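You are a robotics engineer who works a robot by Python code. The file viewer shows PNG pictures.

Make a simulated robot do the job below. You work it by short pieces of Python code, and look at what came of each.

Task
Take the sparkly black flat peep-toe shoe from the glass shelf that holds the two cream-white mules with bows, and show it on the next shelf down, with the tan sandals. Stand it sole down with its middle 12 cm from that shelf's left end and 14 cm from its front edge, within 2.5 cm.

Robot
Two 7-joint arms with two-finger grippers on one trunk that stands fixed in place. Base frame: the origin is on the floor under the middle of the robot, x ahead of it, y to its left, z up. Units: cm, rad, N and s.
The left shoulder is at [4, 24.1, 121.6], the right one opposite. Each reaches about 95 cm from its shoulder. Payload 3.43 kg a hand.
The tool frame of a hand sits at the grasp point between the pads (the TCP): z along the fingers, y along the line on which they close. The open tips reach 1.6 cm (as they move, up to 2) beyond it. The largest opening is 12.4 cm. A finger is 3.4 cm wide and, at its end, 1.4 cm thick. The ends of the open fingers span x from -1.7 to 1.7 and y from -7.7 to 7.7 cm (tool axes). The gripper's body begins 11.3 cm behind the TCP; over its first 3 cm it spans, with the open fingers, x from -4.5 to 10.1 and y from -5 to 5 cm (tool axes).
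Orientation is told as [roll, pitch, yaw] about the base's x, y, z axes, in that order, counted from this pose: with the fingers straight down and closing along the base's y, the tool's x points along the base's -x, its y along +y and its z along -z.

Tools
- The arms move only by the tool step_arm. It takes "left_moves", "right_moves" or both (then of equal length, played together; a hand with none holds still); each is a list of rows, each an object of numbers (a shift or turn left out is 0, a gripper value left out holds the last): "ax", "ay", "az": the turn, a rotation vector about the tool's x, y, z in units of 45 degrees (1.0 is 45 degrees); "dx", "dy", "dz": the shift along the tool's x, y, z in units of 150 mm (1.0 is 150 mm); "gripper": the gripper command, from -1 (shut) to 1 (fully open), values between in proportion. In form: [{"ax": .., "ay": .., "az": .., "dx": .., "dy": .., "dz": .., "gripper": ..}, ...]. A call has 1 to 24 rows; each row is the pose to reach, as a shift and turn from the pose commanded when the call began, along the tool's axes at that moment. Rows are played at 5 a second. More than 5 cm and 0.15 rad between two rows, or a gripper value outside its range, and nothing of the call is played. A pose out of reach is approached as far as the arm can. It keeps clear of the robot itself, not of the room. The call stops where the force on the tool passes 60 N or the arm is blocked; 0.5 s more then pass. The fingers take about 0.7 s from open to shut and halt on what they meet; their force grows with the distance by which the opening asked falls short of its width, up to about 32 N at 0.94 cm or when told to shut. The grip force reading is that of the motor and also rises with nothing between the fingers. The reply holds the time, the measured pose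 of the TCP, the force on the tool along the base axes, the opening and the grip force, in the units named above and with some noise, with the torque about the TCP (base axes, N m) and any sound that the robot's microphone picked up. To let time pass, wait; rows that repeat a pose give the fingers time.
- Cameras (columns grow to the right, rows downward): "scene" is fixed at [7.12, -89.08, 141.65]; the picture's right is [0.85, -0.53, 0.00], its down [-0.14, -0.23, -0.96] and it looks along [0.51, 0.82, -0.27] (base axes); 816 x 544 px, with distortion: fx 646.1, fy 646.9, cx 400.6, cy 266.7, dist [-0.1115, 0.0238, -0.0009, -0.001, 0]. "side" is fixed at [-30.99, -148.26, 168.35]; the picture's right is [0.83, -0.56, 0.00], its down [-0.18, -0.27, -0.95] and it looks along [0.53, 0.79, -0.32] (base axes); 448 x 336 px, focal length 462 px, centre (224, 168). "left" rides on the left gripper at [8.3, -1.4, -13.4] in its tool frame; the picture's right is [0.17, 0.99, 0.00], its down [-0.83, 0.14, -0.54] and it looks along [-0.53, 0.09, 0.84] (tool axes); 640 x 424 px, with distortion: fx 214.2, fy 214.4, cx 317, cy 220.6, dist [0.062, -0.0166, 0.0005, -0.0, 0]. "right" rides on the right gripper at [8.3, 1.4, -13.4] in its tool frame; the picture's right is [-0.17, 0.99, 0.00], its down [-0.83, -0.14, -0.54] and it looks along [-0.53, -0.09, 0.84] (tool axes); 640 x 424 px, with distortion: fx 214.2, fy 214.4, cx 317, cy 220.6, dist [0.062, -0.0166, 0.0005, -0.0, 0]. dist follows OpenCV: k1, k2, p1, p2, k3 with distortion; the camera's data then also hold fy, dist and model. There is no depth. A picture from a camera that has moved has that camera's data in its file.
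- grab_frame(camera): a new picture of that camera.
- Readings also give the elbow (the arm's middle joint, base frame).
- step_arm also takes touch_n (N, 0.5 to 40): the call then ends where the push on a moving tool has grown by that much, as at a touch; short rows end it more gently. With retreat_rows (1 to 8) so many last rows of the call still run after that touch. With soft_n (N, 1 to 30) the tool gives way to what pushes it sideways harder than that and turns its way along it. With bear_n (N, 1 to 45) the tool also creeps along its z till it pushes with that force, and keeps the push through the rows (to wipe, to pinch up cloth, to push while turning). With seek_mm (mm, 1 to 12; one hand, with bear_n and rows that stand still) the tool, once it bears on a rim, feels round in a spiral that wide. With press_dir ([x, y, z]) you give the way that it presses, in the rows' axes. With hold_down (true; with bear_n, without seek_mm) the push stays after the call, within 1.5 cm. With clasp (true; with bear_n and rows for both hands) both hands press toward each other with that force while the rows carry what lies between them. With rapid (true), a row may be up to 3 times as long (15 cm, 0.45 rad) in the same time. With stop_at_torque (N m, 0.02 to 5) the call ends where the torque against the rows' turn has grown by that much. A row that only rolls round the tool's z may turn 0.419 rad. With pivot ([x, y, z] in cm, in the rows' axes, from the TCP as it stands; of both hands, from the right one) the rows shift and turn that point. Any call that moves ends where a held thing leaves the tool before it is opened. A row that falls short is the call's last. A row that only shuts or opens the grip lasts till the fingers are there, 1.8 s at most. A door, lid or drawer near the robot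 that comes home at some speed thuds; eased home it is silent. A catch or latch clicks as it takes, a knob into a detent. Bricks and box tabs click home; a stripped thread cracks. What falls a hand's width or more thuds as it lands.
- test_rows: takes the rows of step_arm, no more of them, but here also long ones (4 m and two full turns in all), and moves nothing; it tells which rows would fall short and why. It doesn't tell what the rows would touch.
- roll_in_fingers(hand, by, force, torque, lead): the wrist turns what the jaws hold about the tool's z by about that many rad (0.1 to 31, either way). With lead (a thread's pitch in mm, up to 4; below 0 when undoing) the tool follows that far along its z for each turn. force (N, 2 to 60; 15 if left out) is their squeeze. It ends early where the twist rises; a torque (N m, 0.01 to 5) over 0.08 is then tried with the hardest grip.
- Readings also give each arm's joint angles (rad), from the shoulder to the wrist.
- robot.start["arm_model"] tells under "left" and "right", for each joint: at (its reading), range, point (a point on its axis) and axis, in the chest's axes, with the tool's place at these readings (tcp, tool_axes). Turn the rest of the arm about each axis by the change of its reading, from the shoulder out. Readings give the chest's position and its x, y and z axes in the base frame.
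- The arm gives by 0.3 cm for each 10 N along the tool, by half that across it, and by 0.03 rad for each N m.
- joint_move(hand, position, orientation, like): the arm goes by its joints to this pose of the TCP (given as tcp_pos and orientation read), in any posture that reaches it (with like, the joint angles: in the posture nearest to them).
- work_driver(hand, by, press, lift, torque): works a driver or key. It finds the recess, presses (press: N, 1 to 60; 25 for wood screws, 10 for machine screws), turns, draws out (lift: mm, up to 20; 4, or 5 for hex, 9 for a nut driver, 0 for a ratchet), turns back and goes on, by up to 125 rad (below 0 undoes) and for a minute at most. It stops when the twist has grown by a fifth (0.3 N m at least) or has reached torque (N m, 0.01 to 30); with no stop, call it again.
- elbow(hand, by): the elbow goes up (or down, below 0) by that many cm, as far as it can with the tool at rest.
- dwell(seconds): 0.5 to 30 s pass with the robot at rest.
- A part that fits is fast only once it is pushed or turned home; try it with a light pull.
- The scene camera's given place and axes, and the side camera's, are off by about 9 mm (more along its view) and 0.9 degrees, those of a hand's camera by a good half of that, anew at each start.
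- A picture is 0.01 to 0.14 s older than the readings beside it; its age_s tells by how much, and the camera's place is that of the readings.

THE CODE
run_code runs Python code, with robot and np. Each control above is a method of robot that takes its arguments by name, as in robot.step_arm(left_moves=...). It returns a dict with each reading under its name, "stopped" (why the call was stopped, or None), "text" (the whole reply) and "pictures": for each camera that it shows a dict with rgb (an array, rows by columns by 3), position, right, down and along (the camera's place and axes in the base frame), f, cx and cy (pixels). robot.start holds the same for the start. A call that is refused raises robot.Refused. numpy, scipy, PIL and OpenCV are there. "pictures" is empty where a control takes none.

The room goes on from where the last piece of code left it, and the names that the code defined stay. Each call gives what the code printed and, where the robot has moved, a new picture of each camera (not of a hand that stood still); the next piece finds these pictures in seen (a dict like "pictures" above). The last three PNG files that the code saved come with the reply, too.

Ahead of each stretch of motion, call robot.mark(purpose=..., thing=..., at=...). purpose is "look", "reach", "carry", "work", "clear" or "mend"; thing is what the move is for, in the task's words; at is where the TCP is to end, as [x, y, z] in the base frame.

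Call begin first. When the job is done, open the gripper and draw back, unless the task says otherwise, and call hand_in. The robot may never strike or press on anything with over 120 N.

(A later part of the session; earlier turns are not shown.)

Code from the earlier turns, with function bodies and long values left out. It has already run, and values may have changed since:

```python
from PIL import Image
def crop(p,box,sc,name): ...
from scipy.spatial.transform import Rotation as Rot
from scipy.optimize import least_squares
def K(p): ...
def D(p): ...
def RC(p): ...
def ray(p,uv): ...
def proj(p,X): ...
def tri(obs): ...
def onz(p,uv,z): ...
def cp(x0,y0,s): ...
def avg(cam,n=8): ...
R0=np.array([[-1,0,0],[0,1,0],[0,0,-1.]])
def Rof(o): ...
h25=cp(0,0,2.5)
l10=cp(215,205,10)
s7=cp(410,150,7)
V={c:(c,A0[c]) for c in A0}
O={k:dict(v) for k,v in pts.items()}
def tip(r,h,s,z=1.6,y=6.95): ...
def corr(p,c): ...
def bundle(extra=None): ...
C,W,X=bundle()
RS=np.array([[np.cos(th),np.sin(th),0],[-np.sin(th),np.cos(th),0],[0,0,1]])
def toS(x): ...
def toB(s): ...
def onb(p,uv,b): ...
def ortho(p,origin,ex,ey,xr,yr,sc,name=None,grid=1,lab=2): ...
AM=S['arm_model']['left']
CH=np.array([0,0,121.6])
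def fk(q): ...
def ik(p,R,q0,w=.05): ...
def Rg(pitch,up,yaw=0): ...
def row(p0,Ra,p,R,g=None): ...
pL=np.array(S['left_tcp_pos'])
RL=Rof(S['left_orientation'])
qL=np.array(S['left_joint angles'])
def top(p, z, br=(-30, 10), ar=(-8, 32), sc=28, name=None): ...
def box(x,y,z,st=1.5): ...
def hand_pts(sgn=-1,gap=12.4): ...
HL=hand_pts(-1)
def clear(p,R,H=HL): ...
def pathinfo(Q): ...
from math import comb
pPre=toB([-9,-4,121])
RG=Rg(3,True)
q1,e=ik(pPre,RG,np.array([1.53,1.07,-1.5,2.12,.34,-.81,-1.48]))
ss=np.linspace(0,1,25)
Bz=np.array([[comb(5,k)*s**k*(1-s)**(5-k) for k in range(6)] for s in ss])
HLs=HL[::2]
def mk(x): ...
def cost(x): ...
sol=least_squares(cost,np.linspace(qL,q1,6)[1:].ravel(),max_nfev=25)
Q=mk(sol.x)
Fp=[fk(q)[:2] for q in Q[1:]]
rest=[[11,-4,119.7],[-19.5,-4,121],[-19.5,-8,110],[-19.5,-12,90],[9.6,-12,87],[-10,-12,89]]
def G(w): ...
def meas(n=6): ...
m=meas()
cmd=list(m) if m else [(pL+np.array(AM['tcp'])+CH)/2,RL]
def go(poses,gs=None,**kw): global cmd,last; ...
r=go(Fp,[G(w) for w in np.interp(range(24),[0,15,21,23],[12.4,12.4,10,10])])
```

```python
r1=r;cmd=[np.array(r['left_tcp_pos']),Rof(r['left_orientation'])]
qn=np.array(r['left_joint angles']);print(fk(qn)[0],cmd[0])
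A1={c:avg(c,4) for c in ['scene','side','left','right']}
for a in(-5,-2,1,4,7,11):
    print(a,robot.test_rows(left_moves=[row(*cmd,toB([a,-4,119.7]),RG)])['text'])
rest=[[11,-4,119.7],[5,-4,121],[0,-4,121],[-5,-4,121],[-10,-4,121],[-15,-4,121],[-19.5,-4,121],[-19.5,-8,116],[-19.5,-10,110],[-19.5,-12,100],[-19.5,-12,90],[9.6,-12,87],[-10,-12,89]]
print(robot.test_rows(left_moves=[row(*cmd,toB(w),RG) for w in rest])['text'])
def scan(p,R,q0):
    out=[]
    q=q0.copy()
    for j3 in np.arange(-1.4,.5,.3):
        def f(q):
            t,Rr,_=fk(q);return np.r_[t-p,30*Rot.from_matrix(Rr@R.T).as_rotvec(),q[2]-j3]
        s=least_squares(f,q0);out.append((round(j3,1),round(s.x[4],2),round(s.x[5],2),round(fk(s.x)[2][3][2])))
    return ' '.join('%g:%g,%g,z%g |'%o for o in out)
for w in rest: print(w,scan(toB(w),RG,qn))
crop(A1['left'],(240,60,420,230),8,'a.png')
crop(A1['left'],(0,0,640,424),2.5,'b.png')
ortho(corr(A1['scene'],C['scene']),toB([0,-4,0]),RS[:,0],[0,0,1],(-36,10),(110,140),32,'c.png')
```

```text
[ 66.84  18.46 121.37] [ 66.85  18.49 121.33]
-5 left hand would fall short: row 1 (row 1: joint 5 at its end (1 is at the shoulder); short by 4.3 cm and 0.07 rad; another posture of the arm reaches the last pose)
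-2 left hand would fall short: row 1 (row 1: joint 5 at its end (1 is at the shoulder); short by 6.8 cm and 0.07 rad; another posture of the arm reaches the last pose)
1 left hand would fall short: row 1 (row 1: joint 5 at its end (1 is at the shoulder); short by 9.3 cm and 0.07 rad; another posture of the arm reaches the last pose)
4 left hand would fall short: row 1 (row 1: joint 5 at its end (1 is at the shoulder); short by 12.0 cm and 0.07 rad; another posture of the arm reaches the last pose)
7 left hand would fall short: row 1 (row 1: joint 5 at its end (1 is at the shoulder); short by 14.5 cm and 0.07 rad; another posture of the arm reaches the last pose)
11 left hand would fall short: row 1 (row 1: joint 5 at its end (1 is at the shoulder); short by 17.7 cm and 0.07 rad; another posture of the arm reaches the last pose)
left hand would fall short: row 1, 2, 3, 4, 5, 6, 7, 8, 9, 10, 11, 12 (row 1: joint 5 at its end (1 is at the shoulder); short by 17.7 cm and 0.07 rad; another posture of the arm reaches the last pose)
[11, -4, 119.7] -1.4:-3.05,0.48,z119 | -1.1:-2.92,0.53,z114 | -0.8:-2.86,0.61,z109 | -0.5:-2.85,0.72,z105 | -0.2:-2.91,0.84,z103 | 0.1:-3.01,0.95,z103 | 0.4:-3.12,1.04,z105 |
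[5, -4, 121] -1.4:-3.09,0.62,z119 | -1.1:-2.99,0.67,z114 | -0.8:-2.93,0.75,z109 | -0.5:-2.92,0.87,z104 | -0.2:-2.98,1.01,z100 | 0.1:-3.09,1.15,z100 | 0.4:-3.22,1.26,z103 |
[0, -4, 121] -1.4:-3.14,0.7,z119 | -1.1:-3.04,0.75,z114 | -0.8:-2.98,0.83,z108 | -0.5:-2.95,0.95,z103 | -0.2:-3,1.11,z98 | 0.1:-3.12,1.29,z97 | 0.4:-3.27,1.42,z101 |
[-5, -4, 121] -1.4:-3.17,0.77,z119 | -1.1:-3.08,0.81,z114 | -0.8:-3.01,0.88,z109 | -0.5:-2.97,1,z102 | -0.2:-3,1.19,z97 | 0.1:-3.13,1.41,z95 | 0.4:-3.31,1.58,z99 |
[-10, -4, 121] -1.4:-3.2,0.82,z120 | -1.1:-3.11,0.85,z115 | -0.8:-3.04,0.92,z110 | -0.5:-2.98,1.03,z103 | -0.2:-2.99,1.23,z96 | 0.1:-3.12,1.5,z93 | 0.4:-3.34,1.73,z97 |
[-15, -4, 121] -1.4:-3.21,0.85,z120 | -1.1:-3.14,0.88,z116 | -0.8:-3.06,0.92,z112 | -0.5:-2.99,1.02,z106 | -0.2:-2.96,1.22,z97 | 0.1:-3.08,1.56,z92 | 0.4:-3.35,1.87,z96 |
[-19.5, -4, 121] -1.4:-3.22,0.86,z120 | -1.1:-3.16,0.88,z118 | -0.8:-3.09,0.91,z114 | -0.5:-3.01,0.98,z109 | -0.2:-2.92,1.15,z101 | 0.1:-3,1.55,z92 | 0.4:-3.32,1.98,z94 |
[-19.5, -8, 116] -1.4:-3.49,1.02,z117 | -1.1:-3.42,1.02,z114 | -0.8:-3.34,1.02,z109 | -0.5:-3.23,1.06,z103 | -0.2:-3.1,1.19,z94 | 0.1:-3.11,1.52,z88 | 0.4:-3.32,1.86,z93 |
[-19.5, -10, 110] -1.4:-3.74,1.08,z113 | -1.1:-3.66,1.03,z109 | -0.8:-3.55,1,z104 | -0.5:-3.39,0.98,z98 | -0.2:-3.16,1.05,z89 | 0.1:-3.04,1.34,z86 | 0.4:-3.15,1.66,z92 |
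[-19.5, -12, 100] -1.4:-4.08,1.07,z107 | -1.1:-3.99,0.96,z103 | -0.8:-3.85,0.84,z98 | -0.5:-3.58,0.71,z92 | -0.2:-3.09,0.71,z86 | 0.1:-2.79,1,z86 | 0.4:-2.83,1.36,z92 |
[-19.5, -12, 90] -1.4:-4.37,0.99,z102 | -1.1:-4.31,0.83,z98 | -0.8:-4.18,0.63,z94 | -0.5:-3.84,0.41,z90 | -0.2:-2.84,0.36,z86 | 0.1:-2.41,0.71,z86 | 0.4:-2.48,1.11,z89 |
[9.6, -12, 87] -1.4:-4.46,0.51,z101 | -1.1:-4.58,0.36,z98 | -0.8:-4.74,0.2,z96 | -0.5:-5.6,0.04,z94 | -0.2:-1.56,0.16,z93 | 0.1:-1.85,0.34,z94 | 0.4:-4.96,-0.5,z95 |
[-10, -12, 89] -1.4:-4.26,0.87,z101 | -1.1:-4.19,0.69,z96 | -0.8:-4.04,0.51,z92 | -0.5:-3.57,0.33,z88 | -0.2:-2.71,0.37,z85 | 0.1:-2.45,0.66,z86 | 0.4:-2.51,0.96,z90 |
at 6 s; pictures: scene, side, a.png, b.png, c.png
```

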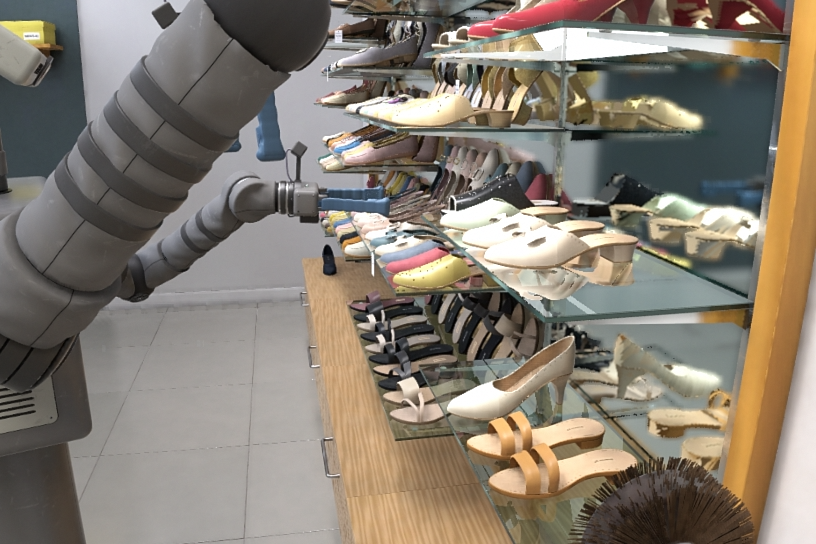

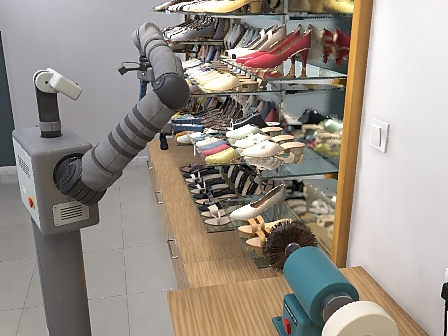

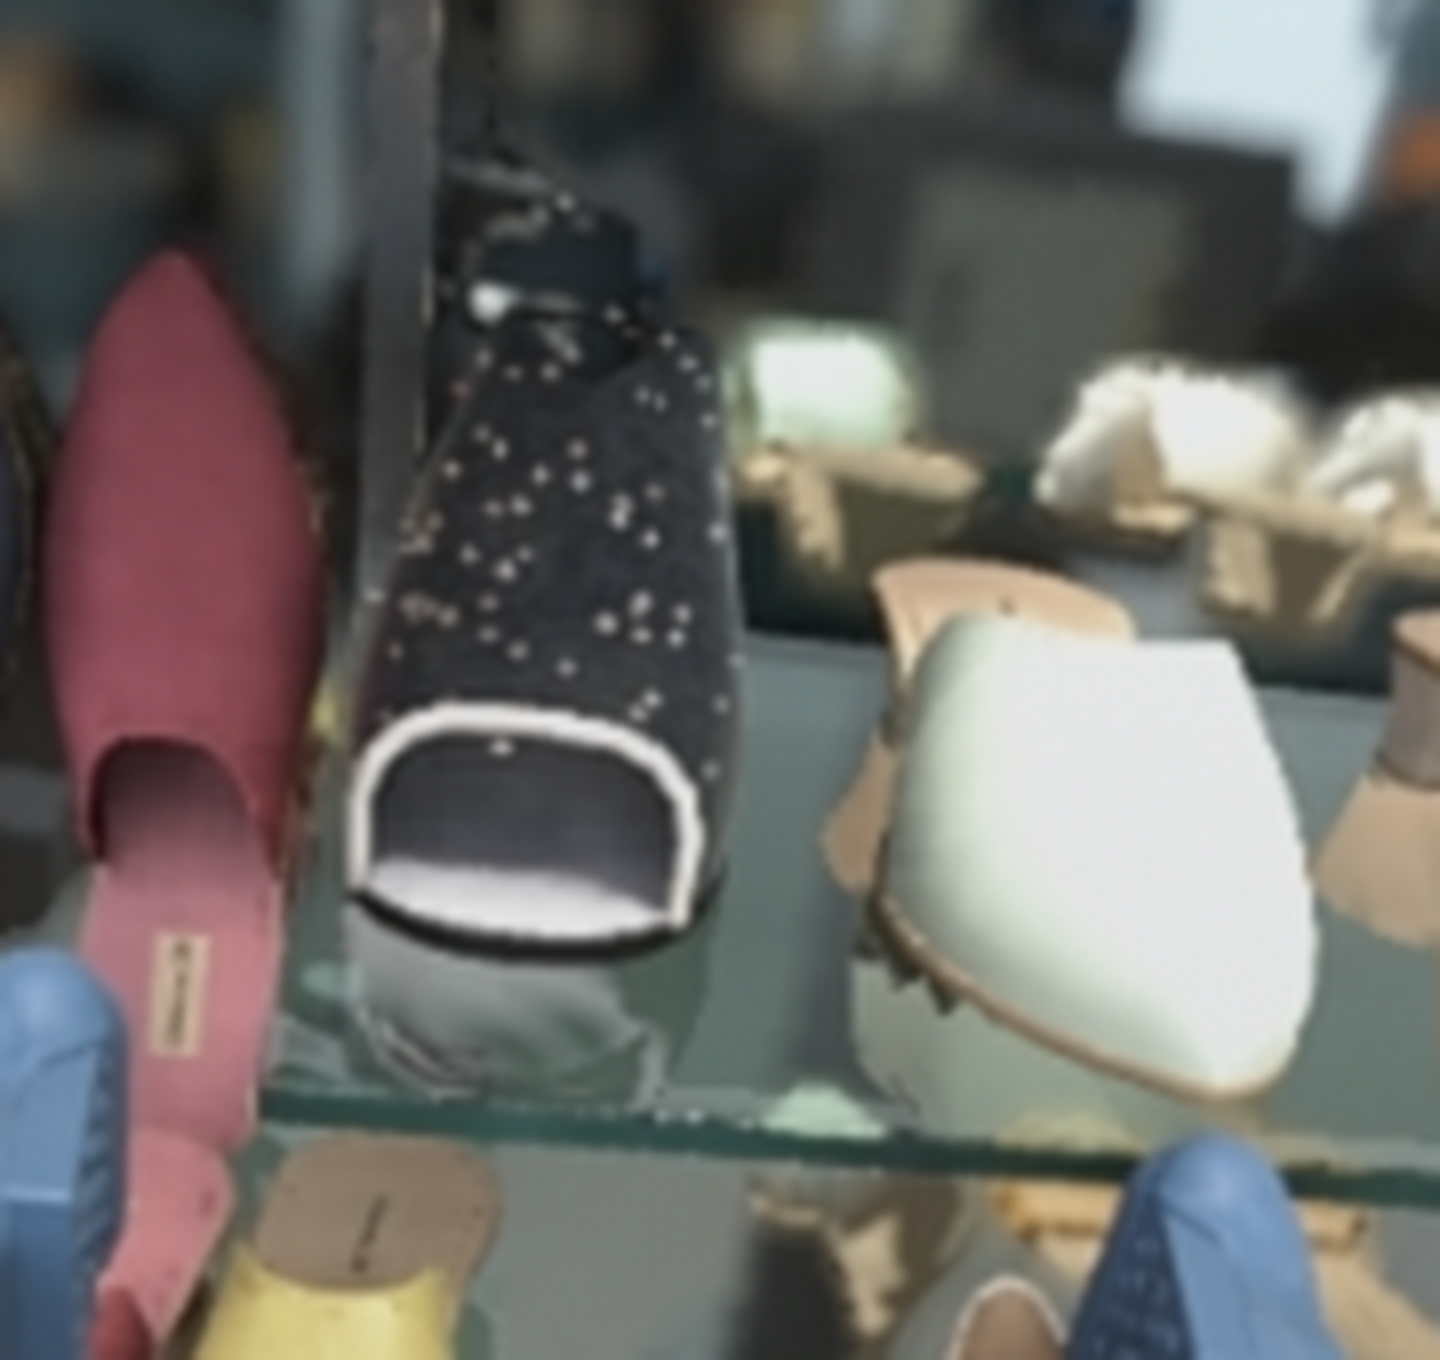

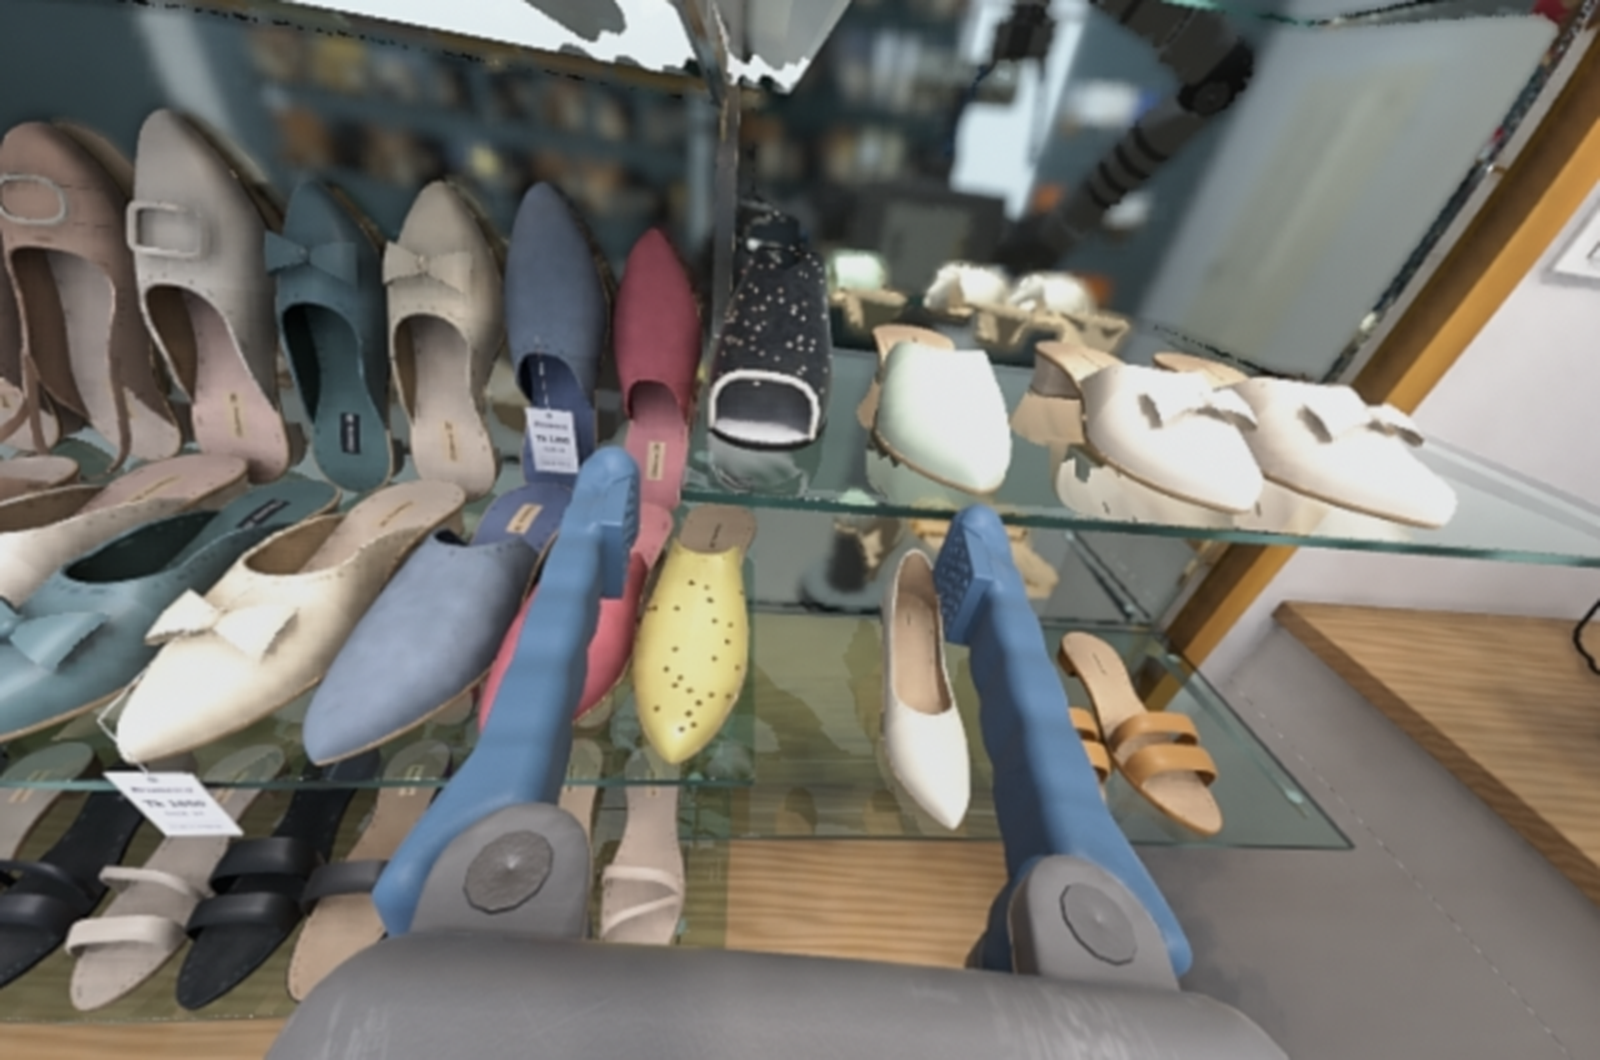

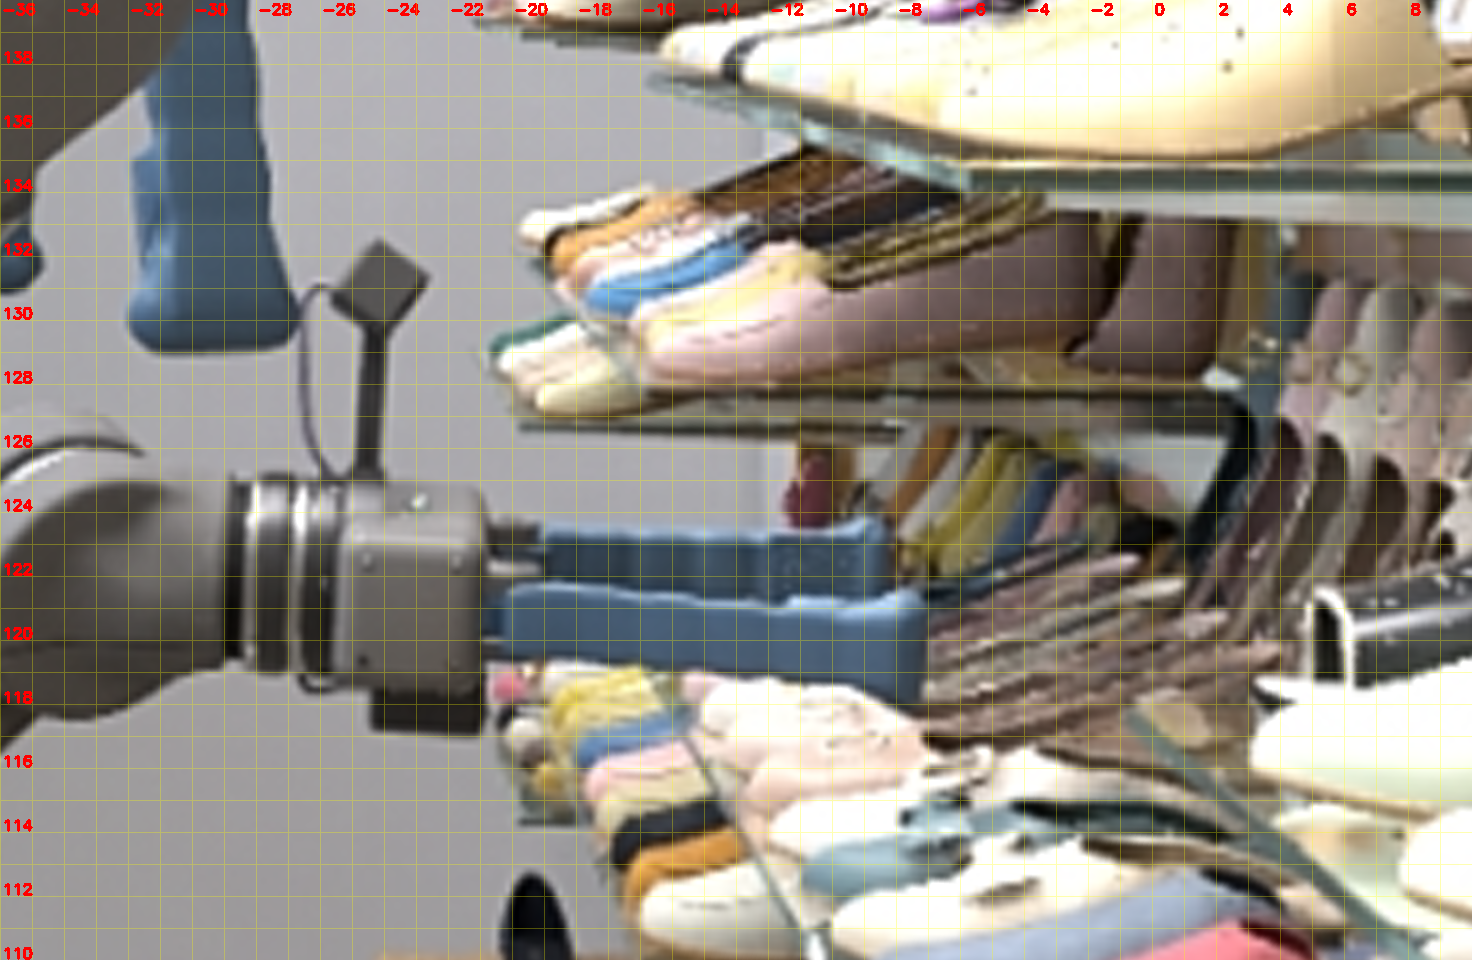

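```python
for a in(-12,-10,-8,-6):
  for q0 in ([1.7,1.1,-1.7,2.2,.3,-.8,-1.3],[1.27,1.14,-1.21,2.24,.34,-.86,-1.56],[.9,1,-.8,2.2,.5,-.9,-1.9],[.78,.77,-.51,2.1,.7,-1,-2.2]):
    q1,e=ik(toB([a,-4,121]),RG,np.array(q0));Qx=np.linspace(qn,q1,31)
    print(a,q1,round(e,2),{k:float(v) for k,v in pathinfo(Qx).items()},toS(fk(Qx[10])[0]),toS(fk(Qx[15])[0]),toS(fk(Qx[20])[0]))
V['left1']=('left',A1['left']);l8=cp(240,60,8)
O['S_fr']['left1']=h25(1354,847);O['pump_toe']['left1']=h25(953,828);O['sand1_toe']['left1']=h25(1213,832);O['sand1_logo']['left1']=h25(1099,664)
O['mule1_toe']['left1']=h25(1442,520);O['mule2_toe']['left1']=h25(1243,508);O['green_toe']['left1']=l8(1228,1090);O['yellow_toe']['left1']=h25(672,762)
O['Y_fr']['left1']=h25(751,780);O['pump_top']['left1']=h25(914,549)
O['M_fl']=dict(left1=l8(262,1088),scene=s7(88,460),left=cp(215,310,14)(1075,288))
O['peepR']=dict(left1=l8(680,922),left=cp(215,310,14)(598,388))
O['peepL']=dict(left1=l8(360,885),left=cp(215,310,14)(860,470))
O['black_peeptop']['left1']=l8(530,715)
O['y_logo']=dict(left1=l8(370,1232),left=l10(558,1108))
C,W,X=bundle()
for k in ['S_fl','S_fr','M_fl','M_fr','Y_fr','peepR','peepL','black_peeptop','green_toe','pump_toe']: print(k,toS(X[k]))
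Image.fromarray(np.hstack([top(W['left1'],z,(-20,4),sc=30) for z in(117.5,119.0)])).save('a.png')
```

```text
rn': 106.0, 'len': 47.0, 'right': 14.1, 'overhang': 4.0, 'mule': 8.0, 'muleshoes': 7.2} [-15.71 -20.44 127.1 ] [-17.28 -20.57 131.36] [-15.67 -16.44 132.98]
-12 [ 0.96  0.99 -0.81  2.18  0.58 -0.92 -1.92] 0.0 {'turn': 113.0, 'len': 48.0, 'right': 15.4, 'overhang': 4.4, 'mule': 8.1, 'muleshoes': 7.8} [-16.18 -18.32 128.96] [-17.81 -16.9  134.06] [-16.16 -11.82 135.37]
-12 [ 0.75  0.81 -0.5   2.18  0.71 -1.03 -2.19] 0.0 {'turn': 125.0, 'len': 52.0, 'right': 16.3, 'overhang': 5.4, 'mule': 8.2, 'muleshoes': 8.0} [-16.72 -17.14 131.3 ] [-18.52 -13.94 136.89] [-16.72  -7.68 137.37]
-10 [ 1.71  1.07 -1.71  2.12  0.27 -0.8  -1.34] 0.0 {'turn': 103.0, 'len': 49.0, 'right': 13.9, 'overhang': 4.6, 'mule': 7.7, 'muleshoes': 6.3} [-14.67 -23.07 125.57] [-15.91 -24.29 128.74] [-13.99 -20.73 130.19]
-10 [ 1.33  1.05 -1.26  2.12  0.42 -0.83 -1.64] 0.0 {'turn': 106.0, 'len': 47.0, 'right': 15.0, 'overhang': 2.5, 'mule': 7.9, 'muleshoes': 6.9} [-14.98 -20.35 127.  ] [-16.18 -20.45 131.26] [-14.26 -16.33 132.87]
-10 [ 0.99  0.94 -0.83  2.12  0.58 -0.91 -1.95] 0.0 {'turn': 113.0, 'len': 48.0, 'right': 16.3, 'overhang': 2.9, 'mule': 8.0, 'muleshoes': 7.4} [-15.45 -18.26 128.93] [-16.72 -16.77 134.05] [-14.75 -11.65 135.34]
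-10 [ 0.78  0.77 -0.53  2.12  0.7  -1.01 -2.22] 0.0 {'turn': 124.0, 'len': 52.0, 'right': 17.1, 'overhang': 3.9, 'mule': 8.1, 'muleshoes': 7.7} [-15.98 -17.07 131.26] [-17.42 -13.83 136.85] [-15.31  -7.54 137.3 ]
-8 [ 1.7   1.02 -1.71  2.05  0.26 -0.78 -1.34] 0.0 {'turn': 102.0, 'len': 48.0, 'right': 14.9, 'overhang': 4.8, 'mule': 7.0, 'muleshoes': 5.9} [-13.91 -22.94 125.35] [-14.78 -24.21 128.48] [-12.55 -20.74 129.9 ]
-8 [ 1.34  1.   -1.27  2.05  0.42 -0.82 -1.66] 0.0 {'turn': 105.0, 'len': 46.0, 'right': 16.0, 'overhang': 1.2, 'mule': 7.0, 'muleshoes': 6.2} [-14.23 -20.24 126.85] [-15.05 -20.33 131.1 ] [-12.82 -16.24 132.7 ]
-8 [ 1.02  0.89 -0.85  2.05  0.57 -0.89 -1.98] 0.0 {'turn': 112.0, 'len': 48.0, 'right': 17.2, 'overhang': 1.6, 'mule': 7.0, 'muleshoes': 6.2} [-14.7  -18.16 128.86] [-15.6  -16.64 133.98] [-13.32 -11.49 135.25]
-8 [ 0.82  0.73 -0.55  2.05  0.69 -1.   -2.24] 0.0 {'turn': 124.0, 'len': 52.0, 'right': 17.9, 'overhang': 2.5, 'mule': 7.0, 'muleshoes': 6.1} [-15.21 -16.97 131.17] [-16.29 -13.71 136.76] [-13.88  -7.4  137.2 ]
-6 [ 1.7   0.97 -1.71  1.99  0.26 -0.76 -1.34] 0.0 {'turn': 100.0, 'len': 48.0, 'right': 16.0, 'overhang': 5.2, 'mule': 5.2, 'muleshoes': 4.2} [-13.13 -22.79 125.08] [-13.61 -24.11 128.17] [-11.09 -20.73 129.55]
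-6 [ 1.35  0.95 -1.28  1.99  0.42 -0.8  -1.68] 0.0 {'turn': 104.0, 'len': 46.0, 'right': 17.0, 'overhang': 0.9, 'mule': 5.2, 'muleshoes': 4.2} [-13.46 -20.11 126.65] [-13.9  -20.21 130.87] [-11.37 -16.15 132.47]
-6 [ 1.04  0.85 -0.87  1.99  0.57 -0.87 -2.01] 0.0 {'turn': 112.0, 'len': 47.0, 'right': 18.0, 'overhang': 0.3, 'mule': 5.2, 'muleshoes': 4.2} [-13.93 -18.05 128.73] [-14.46 -16.5  133.84] [-11.87 -11.35 135.1 ]
-6 [ 0.85  0.69 -0.58  1.99  0.68 -0.97 -2.27] 0.0 {'turn': 123.0, 'len': 51.0, 'right': 18.6, 'overhang': 1.2, 'mule': 5.2, 'muleshoes': 4.1} [-14.43 -16.83 131.05] [-15.13 -13.57 136.62] [-12.44  -7.27 137.07]
scene [-0.13  0.23  0.05] [-0.51  0.51  0.39]
side [-0.2  -0.22  0.09] [0.57 0.05 0.11]
left [-0.01  0.37 -0.8 ] [ 0.15 -0.14  0.03]
right [-0.2  -0.16 -0.56] [-0.21 -0.03  0.69]
M_fr [ 55.97 -39.49 116.98] +- [0.2  0.24 0.18] {'scene': [0.1, 0.1], 'right': [-0.0, 0.2], 'side': [-1.1, -0.1]}
S_fl [77.08 19.11 84.15] +- [0.26 0.24 0.24] {'scene': [0.2, 0.1], 'left': [-0.0, -0.2], 'side': [-0.5, -1.2]}
S_fr [ 55.62 -39.52  84.18] +- [0.21 0.26 0.24] {'right': [-0.4, -0.2], 'left': [0.1, -0.1], 'side': [0.2, -0.3], 'left1': [-0.2, 0.1]}
low_fr [69.84 16.74 69.34] +- [0.24 0.25 0.32] {'scene': [-0.1, -0.2], 'right': [-0.1, -0.0], 'left': [0.1, -0.1], 'side': [0.2, 0.5]}
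pump_toe [69.19 -2.8  85.65] +- [0.26 0.25 0.33] {'scene': [0.0, -0.2], 'right': [0.3, -0.1], 'left': [0.5, 0.3], 'side': [0.7, 0.6], 'left1': [0.4, 0.1]}
sand1_toe [ 60.84 -25.4   86.15] +- [0.26 0.3  0.33] {'scene': [0.1, 0.1], 'right': [-0.2, 0.6], 'left': [2.2, 1.0], 'side': [0.4, 0.5], 'left1': [1.3, 0.1]}
sand2_toe [ 64.55 -15.    86.42] +- [0.46 0.5  0.48] {'scene': [-0.2, 0.1], 'right': [-0.0, 0.2], 'side': [0.3, -0.1]}
mule1_toe [ 63.29 -18.88 118.62] +- [0.2  0.24 0.19] {'scene': [-0.2, -0.4], 'right': [-0.4, -0.3], 'left': [0.1, 0.6], 'side': [0.5, 0.7], 'left1': [0.0, 0.3]}
mule2_toe [ 67.29  -8.17 118.5 ] +- [0.2  0.23 0.19] {'scene': [-0.5, -0.1], 'right': [0.3, -0.6], 'left': [-0.6, -0.3], 'side': [0.6, 0.0], 'left1': [-0.3, -0.4]}
green_toe [ 72.08   5.16 118.54] +- [0.24 0.21 0.21] {'scene': [-0.7, 0.3], 'right': [-0.2, -0.8], 'left': [-0.5, 0.2], 'side': [-0.4, 1.1], 'left1': [-0.3, -1.2]}
yellow_toe [ 71.53  21.1  103.88] +- [0.3  0.19 0.34] {'scene': [-0.9, 0.8], 'left': [-0.1, 0.7], 'side': [-0.1, -0.0], 'left1': [0.0, -0.4]}
pink_toe [ 74.73  29.39 104.  ] +- [0.5  0.5  0.41] {'scene': [-0.3, 0.4], 'left': [-0.5, 1.0], 'right': [0.2, 0.1], 'side': [-0.5, 0.5]}
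pump_top [ 91.84 -10.54  97.91] +- [0.4  0.31 0.33] {'scene': [-0.1, -0.1], 'right': [0.3, 0.6], 'side': [0.8, -0.1], 'left1': [0.2, 1.0]}
mule1_logo [ 81.66 -24.94 120.44] +- [0.24 0.21 0.18] {'scene': [-0.2, 0.3], 'right': [-0.2, 0.2], 'left': [0.0, 0.2]}
sand1_logo [ 78.85 -31.34  86.96] +- [0.23 0.21 0.25] {'scene': [0.2, -0.2], 'right': [0.1, -0.4], 'left': [-0.1, -0.2], 'left1': [-0.1, 0.1]}
sand2_logo [ 82.31 -21.73  86.96] +- [0.26 0.21 0.27] {'scene': [0.1, -0.1], 'right': [0.1, -0.5], 'left': [-0.1, 0.0]}
black_peeptop [ 81.07  13.85 121.47] +- [0.34 0.23 0.22] {'scene': [-0.2, -0.5], 'left': [-1.6, -1.2], 'side': [-0.2, 1.8], 'left1': [-0.6, -0.5]}
U_fr [ 56.04 -39.32 148.43] +- [0.77 0.86 0.16] {'scene': [0.0, 0.0], 'side': [-0.1, -0.1]}
S_pad [81.66 16.37 83.7 ] +- [0.29 0.23 0.28] {'scene': [0.2, -0.1], 'left': [-0.1, -0.1], 'right': [0.2, -0.4]}
M_fl [ 77.53  19.16 116.88] +- [0.22 0.11 0.16] {'left1': [-0.1, 0.2], 'scene': [-0.2, 0.2], 'left': [-0.5, 0.9]}
F0 [ 13.15 -24.29   0.01] +- [0.4  0.46 0.2 ] {'left': [0.2, 0.1], 'right': [-0.3, -0.1]}
F1 [34.1  32.34  0.  ] +- [0.38 0.44 0.2 ] {'left': [0.1, 0.1], 'right': [-0.1, -0.0]}
F2 [54.93 88.9   0.04] +- [0.36 0.54 0.2 ] {'left': [-0.0, 0.1], 'right': [0.3, 0.2], 'scene': [-0.0, 0.3]}
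F3 [ 75.59 145.18  -0.  ] +- [0.49 0.72 0.2 ] {'left': [-0.1, -0.1], 'right': [0.1, 0.0], 'scene': [0.0, -0.0]}
F4 [ 96.16 201.39   0.  ] +- [0.72 1.04 0.2 ] {'left': [0.2, -0.5], 'scene': [0.3, -0.1]}
FG4 [ 39.62 221.88  -0.02] +- [0.64 1.28 0.2 ] {'left': [-0.2, -0.1], 'scene': [-0.1, -0.3]}
bolt1 [18.76 15.06  4.26] +- [0.39 0.51 3.36] {'left': [0.0, -0.2], 'right': [0.0, 0.2]}
bolt2 [22.46 -9.    4.78] +- [0.4  0.5  3.35] {'left': [0.1, -0.3], 'right': [0.1, 0.3]}
bolt3 [-4.43 24.41  2.05] +- [0.73 0.65 3.27] {'left': [-0.1, 0.2], 'right': [-0.0, -0.2]}
cab_r [ 39.22 -39.48  44.98] +- [0.38 0.58 1.21] {'left': [0.0, -0.3], 'right': [0.1, 0.3]}
cab_l [149.32 258.92  44.99] +- [2.07 3.66 1.21] {'left': [0.1, -0.4], 'scene': [0.2, -0.2]}
low_fl [102.99 105.87  69.67] +- [2.09 2.62 2.02] {'left': [-0.0, 0.0], 'right': [-0.0, -0.0]}
Y_fr [ 70.01  16.99 102.2 ] +- [0.17 0.11 0.18] {'scene': [-0.5, 0.1], 'left': [0.4, 0.8], 'side': [0.4, 0.8], 'left1': [0.2, -0.1]}
FG3 [ 19.22 166.19   0.01] +- [0.49 0.96 0.2 ] {'left': [0.1, 0.1], 'scene': [-0.0, 0.1]}
peepR [ 79.91  10.99 118.12] +- [0.44 0.18 0.25] {'left1': [-0.0, -0.2], 'left': [0.0, -0.3]}
peepL [ 82.35  16.15 117.96] +- [0.6  0.15 0.31] {'left1': [0.1, 0.3], 'left': [0.0, 0.7]}
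y_logo [ 89.65  13.24 105.35] +- [0.82 0.22 0.58] {'left1': [0.0, -0.3], 'left': [0.1, -0.4]}
scene [ 0.25 -0.66]
scene [ 0.22 -0.47]
side [-0.16 -0.44]
side [ 0.22 -0.74]
S_fl [-0.24 -0.3  84.15]
S_fr [ -0.05 -62.73  84.18]
M_fl [  0.16  -0.1  116.88]
M_fr [  0.27 -62.58 116.98]
Y_fr [ -6.14  -4.74 102.2 ]
peepR [  5.22  -6.93 118.12]
peepL [  5.73  -1.24 117.96]
black_peeptop [  5.32  -3.85 121.47]
green_toe [ -0.1  -15.11 118.54]
pump_toe [ -0.05 -23.58  85.65]
at 6 s; pictures: a.png
```

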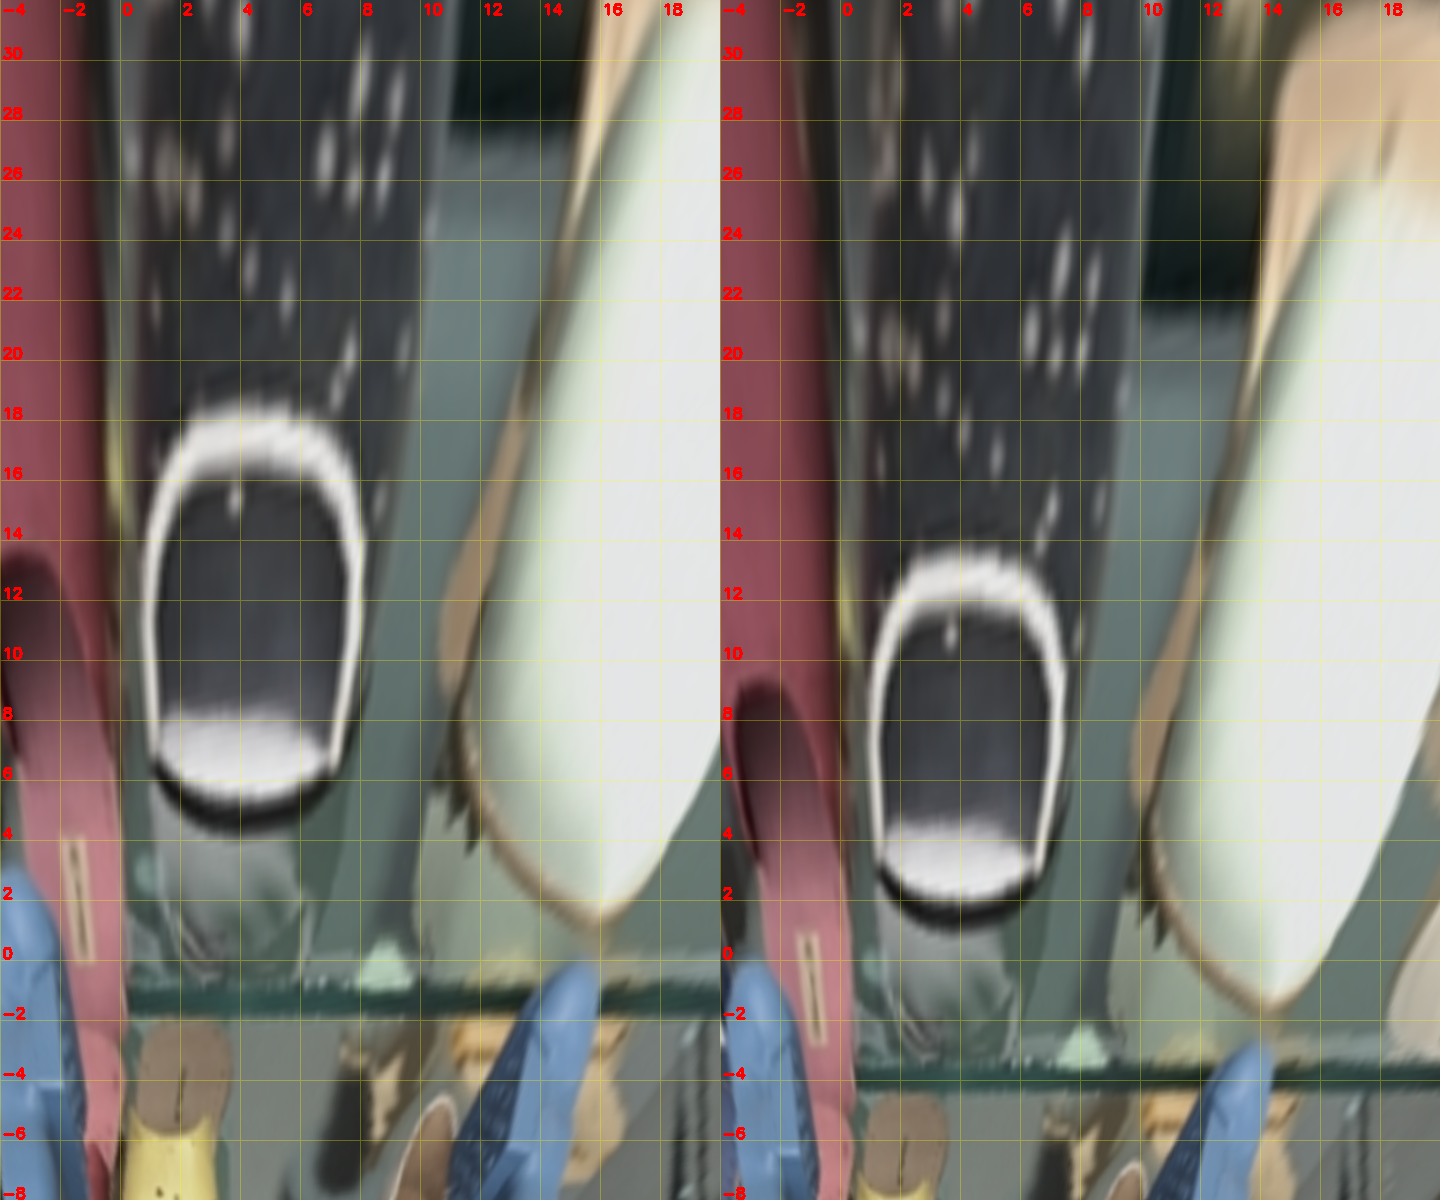

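```python
def ona(p,uv,a):
    o,d=ray(p,uv);o=toS(o);d=d@RS;return o+d*(a-o[0])/d[0]
print('top L/R',[ona(W['left1'],l8(*u),17) for u in[(480,345),(712,355),(600,378),(600,318)]])
print('wide L/R',[ona(W['left1'],l8(*u),11.5) for u in[(358,700),(746,660),(742,720)]])
r12=cp(340,300,12)
print('heel outline',[toS(onz(W['right'],r12(*u),119.6)) for u in[(537,905),(478,975),(490,1010),(540,1037),(600,1040),(645,1028)]])
print('heel scene',[onb(W['scene'],s7(1037,368),b) for b in(-6,-5,-4)])
print('toe',[toS(onz(W['left1'],l8(535,940),z)) for z in (118.2,118.5)],[toS(onz(W['left'],cp(215,310,14)(745,392),z)) for z in (118.2,118.5)],onb(W['scene'],s7(215,425),-4))
for q0 in ([1.7,1.1,-1.7,2.2,.3,-.8,-1.3],[1.5,1.1,-1.5,2.2,.3,-.8,-1.4],[1.27,1.14,-1.21,2.24,.34,-.86,-1.56],[.9,1,-.8,2.2,.5,-.9,-1.9],[.78,.77,-.51,2.1,.7,-1,-2.2]):
    q1,e=ik(toB([-11,-3.6,120]),Rg(3,True,-2),np.array(q0));print(q1,{k:float(v) for k,v in pathinfo(np.linspace(qn,q1,31)).items()})
```

```text
top L/R [array([ 17.  ,  -2.79, 125.08]), array([ 17.  ,  -7.58, 125.47]), array([ 17.  ,  -5.32, 124.79]), array([ 17.  ,  -5.19, 125.85])]
wide L/R [array([ 11.5 ,  -0.81, 119.41]), array([ 11.5 ,  -8.41, 121.01]), array([ 11.5 ,  -8.52, 119.84])]
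heel outline [array([ 22.24,  -7.82, 119.6 ]), array([ 25.87,  -7.73, 119.6 ]), array([ 27.45,  -6.72, 119.6 ]), array([ 28.38,  -4.98, 119.6 ]), array([ 28.07,  -3.51, 119.6 ]), array([ 27.14,  -2.75, 119.6 ])]
heel scene [array([ 26.94,  -6.  , 119.95]), array([ 27.4 ,  -5.  , 119.77]), array([ 27.86,  -4.  , 119.59])]
toe [array([  3.65,  -4.29, 118.2 ]), array([  2.98,  -4.25, 118.5 ])] [array([  3.89,  -4.6 , 118.2 ]), array([  3.37,  -4.8 , 118.5 ])] [  2.98  -4.   118.58]
[ 1.68  1.11 -1.71  2.13  0.21 -0.72 -1.35] {'turn': 99.0, 'len': 47.0, 'right': 14.6, 'overhang': 5.9, 'mule': 7.7, 'muleshoes': 6.4}
[ 1.52  1.11 -1.52  2.13  0.28 -0.73 -1.48] {'turn': 99.0, 'len': 46.0, 'right': 14.9, 'overhang': 4.6, 'mule': 7.8, 'muleshoes': 6.7}
[ 1.3   1.1  -1.26  2.13  0.38 -0.75 -1.66] {'turn': 101.0, 'len': 45.0, 'right': 15.4, 'overhang': 3.5, 'mule': 7.8, 'muleshoes': 7.1}
[ 0.96  0.99 -0.83  2.13  0.57 -0.82 -1.97] {'turn': 108.0, 'len': 46.0, 'right': 16.4, 'overhang': 3.7, 'mule': 8.0, 'muleshoes': 7.6}
[ 0.74  0.83 -0.52  2.13  0.72 -0.93 -2.25] {'turn': 119.0, 'len': 50.0, 'right': 17.1, 'overhang': 4.5, 'mule': 8.1, 'muleshoes': 8.0}
at 6 s; pictures: none, as the robot has not moved
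```

```python
RG=Rg(3,True,-3);pP=toB([-11,-3.4,120])
q1,e=ik(pP,RG,np.array([1.6,1.1,-1.6,2.13,.25,-.72,-1.42]))
eul=Rot.from_matrix(RG@R0.T).as_euler('xyz');print(q1,eul,np.abs(Rof(eul)-RG).max())
robot.mark(purpose='mend',thing='wrist posture for reaching the sparkly black flat peep-toe shoe',at=pP.tolist())
last=robot.joint_move(hand='left',position=pP.tolist(),orientation=eul.tolist(),like=q1.tolist())
print(last['text']);print(toS(last['left_tcp_pos']),np.degrees(Rot.from_matrix(RG.T@Rof(last['left_orientation'])).as_rotvec()))
```

```text
[ 1.6   1.12 -1.61  2.12  0.24 -0.68 -1.44] [0.   1.52 2.74] 2.220446049250313e-16
clock: 10.1
left_tcp_pos: [65.92, 19.98, 119.97]
left_orientation: [-0.053, 1.524, 2.682]
left_wrist_force: [0.8, -0.9, 0.2]
left_torque: [-0.03, -0.02, -0.03]
left_finger_gap: 9.99
left_grasp_force: 0.1
left_joint angles: [1.59, 1.124, -1.604, 2.115, 0.23, -0.679, -1.436]
left_elbow: [22.58, 55.7, 121.75]
right_tcp_pos: [32.74, -9.38, 135.18]
right_orientation: [0.002, 0.001, 0.072]
right_wrist_force: [0.3, 0.8, -0.3]
right_torque: [0.0, 0.01, 0.01]
right_finger_gap: 12.4
right_grasp_force: 0.0
right_joint angles: [2.466, 0.518, -1.531, 1.738, -1.585, 2.379, -2.733]
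right_elbow: [24.81, -39.57, 147.62]
chest position: [-0.05, -0.03, 121.57]
chest axes: [[1.0, 0.0, 0.0], [0.0, 1.0, 0.0], [0.0, 0.0, 1.0]]
[-11.01  -3.35 119.97] [-0.01  0.32  0.14]
at 10 s; pictures: scene, left, side
```

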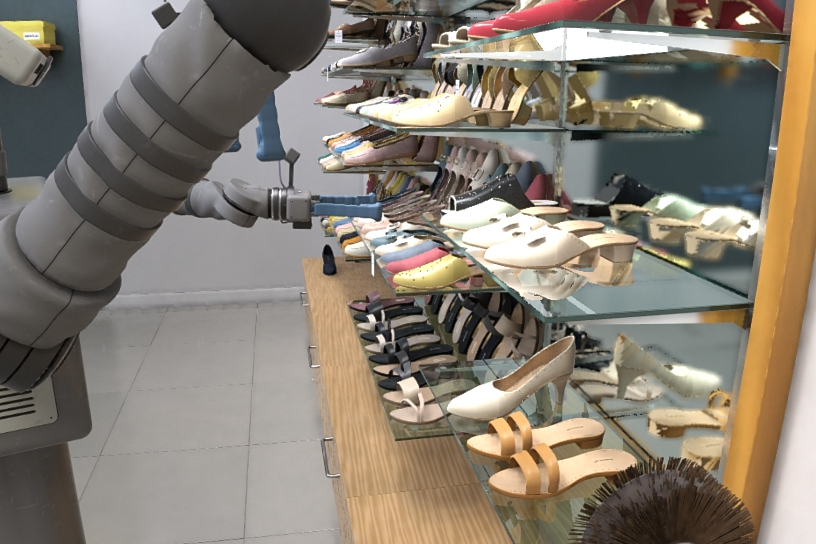

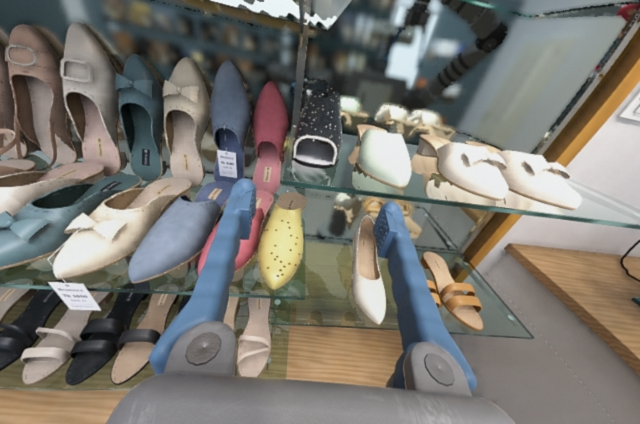

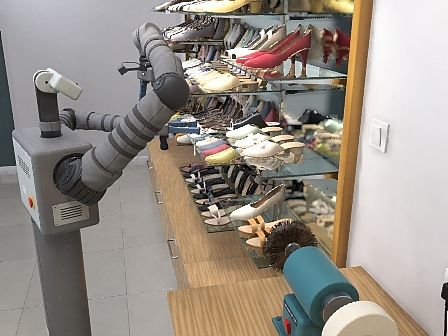

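```python
cmd=[pP,RG]
rest=[[10.8,-4.55,119.6],[5,-4.3,121],[-10,-4,121],[-19,-4,121],[-19.5,-8,116],[-19.5,-11,110],[-19.5,-12,100],[-19.5,-12,90],[9.6,-12,87],[-10,-12,89]]
t=robot.test_rows(left_moves=[row(*cmd,toB(w),RG) for w in rest])['text'];print(t)
def ease(n): s=np.linspace(0,1,n+1)[1:];return s*s*(3-2*s)
def line(p,R,n,e=True):
    rv=Rot.from_matrix(cmd[1].T@R).as_rotvec()
    return [(cmd[0]+(p-cmd[0])*s,cmd[1]@Rot.from_rotvec(rv*s).as_matrix()) for s in (ease(n) if e else np.linspace(0,1,n+1)[1:])]
if 'every row' in t:
    robot.mark(purpose='reach',thing='sparkly black flat peep-toe shoe',at=toB([10.8,-4.55,119.6]).tolist())
    r=go(line(toB([4,-4.15,119.8]),RG,8),[G(9.4)]*8)
    A2={c:avg(c,3) for c in ['scene','left','right']}
    crop(A2['left'],(190,70,480,300),5,'a.png')
    ortho(corr(A2['scene'],C['scene']),toB([0,-4,0]),RS[:,0],[0,0,1],(-22,24),(110,140),32,'b.png')
```

```text
every row is in reach
clock: 12.1
left_tcp_pos: [79.71, 13.98, 119.84]
left_orientation: [-0.06, 1.522, 2.673]
left_wrist_force: [-0.1, 0.2, 0.6]
left_torque: [-0.04, 0.03, -0.01]
left_finger_gap: 9.39
left_grasp_force: 0.1
left_joint angles: [1.581, 0.747, -1.602, 1.599, 0.199, -0.515, -1.487]
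left_elbow: [32.91, 46.91, 121.88]
left joints allow a turn about the tool's z of: [2.793, -5.76]
stopped None shelf [  4.    -4.2  119.84] rot err [-0.13  0.21  0.17]
at 12 s; pictures: scene, left, side, a.png, b.png
```

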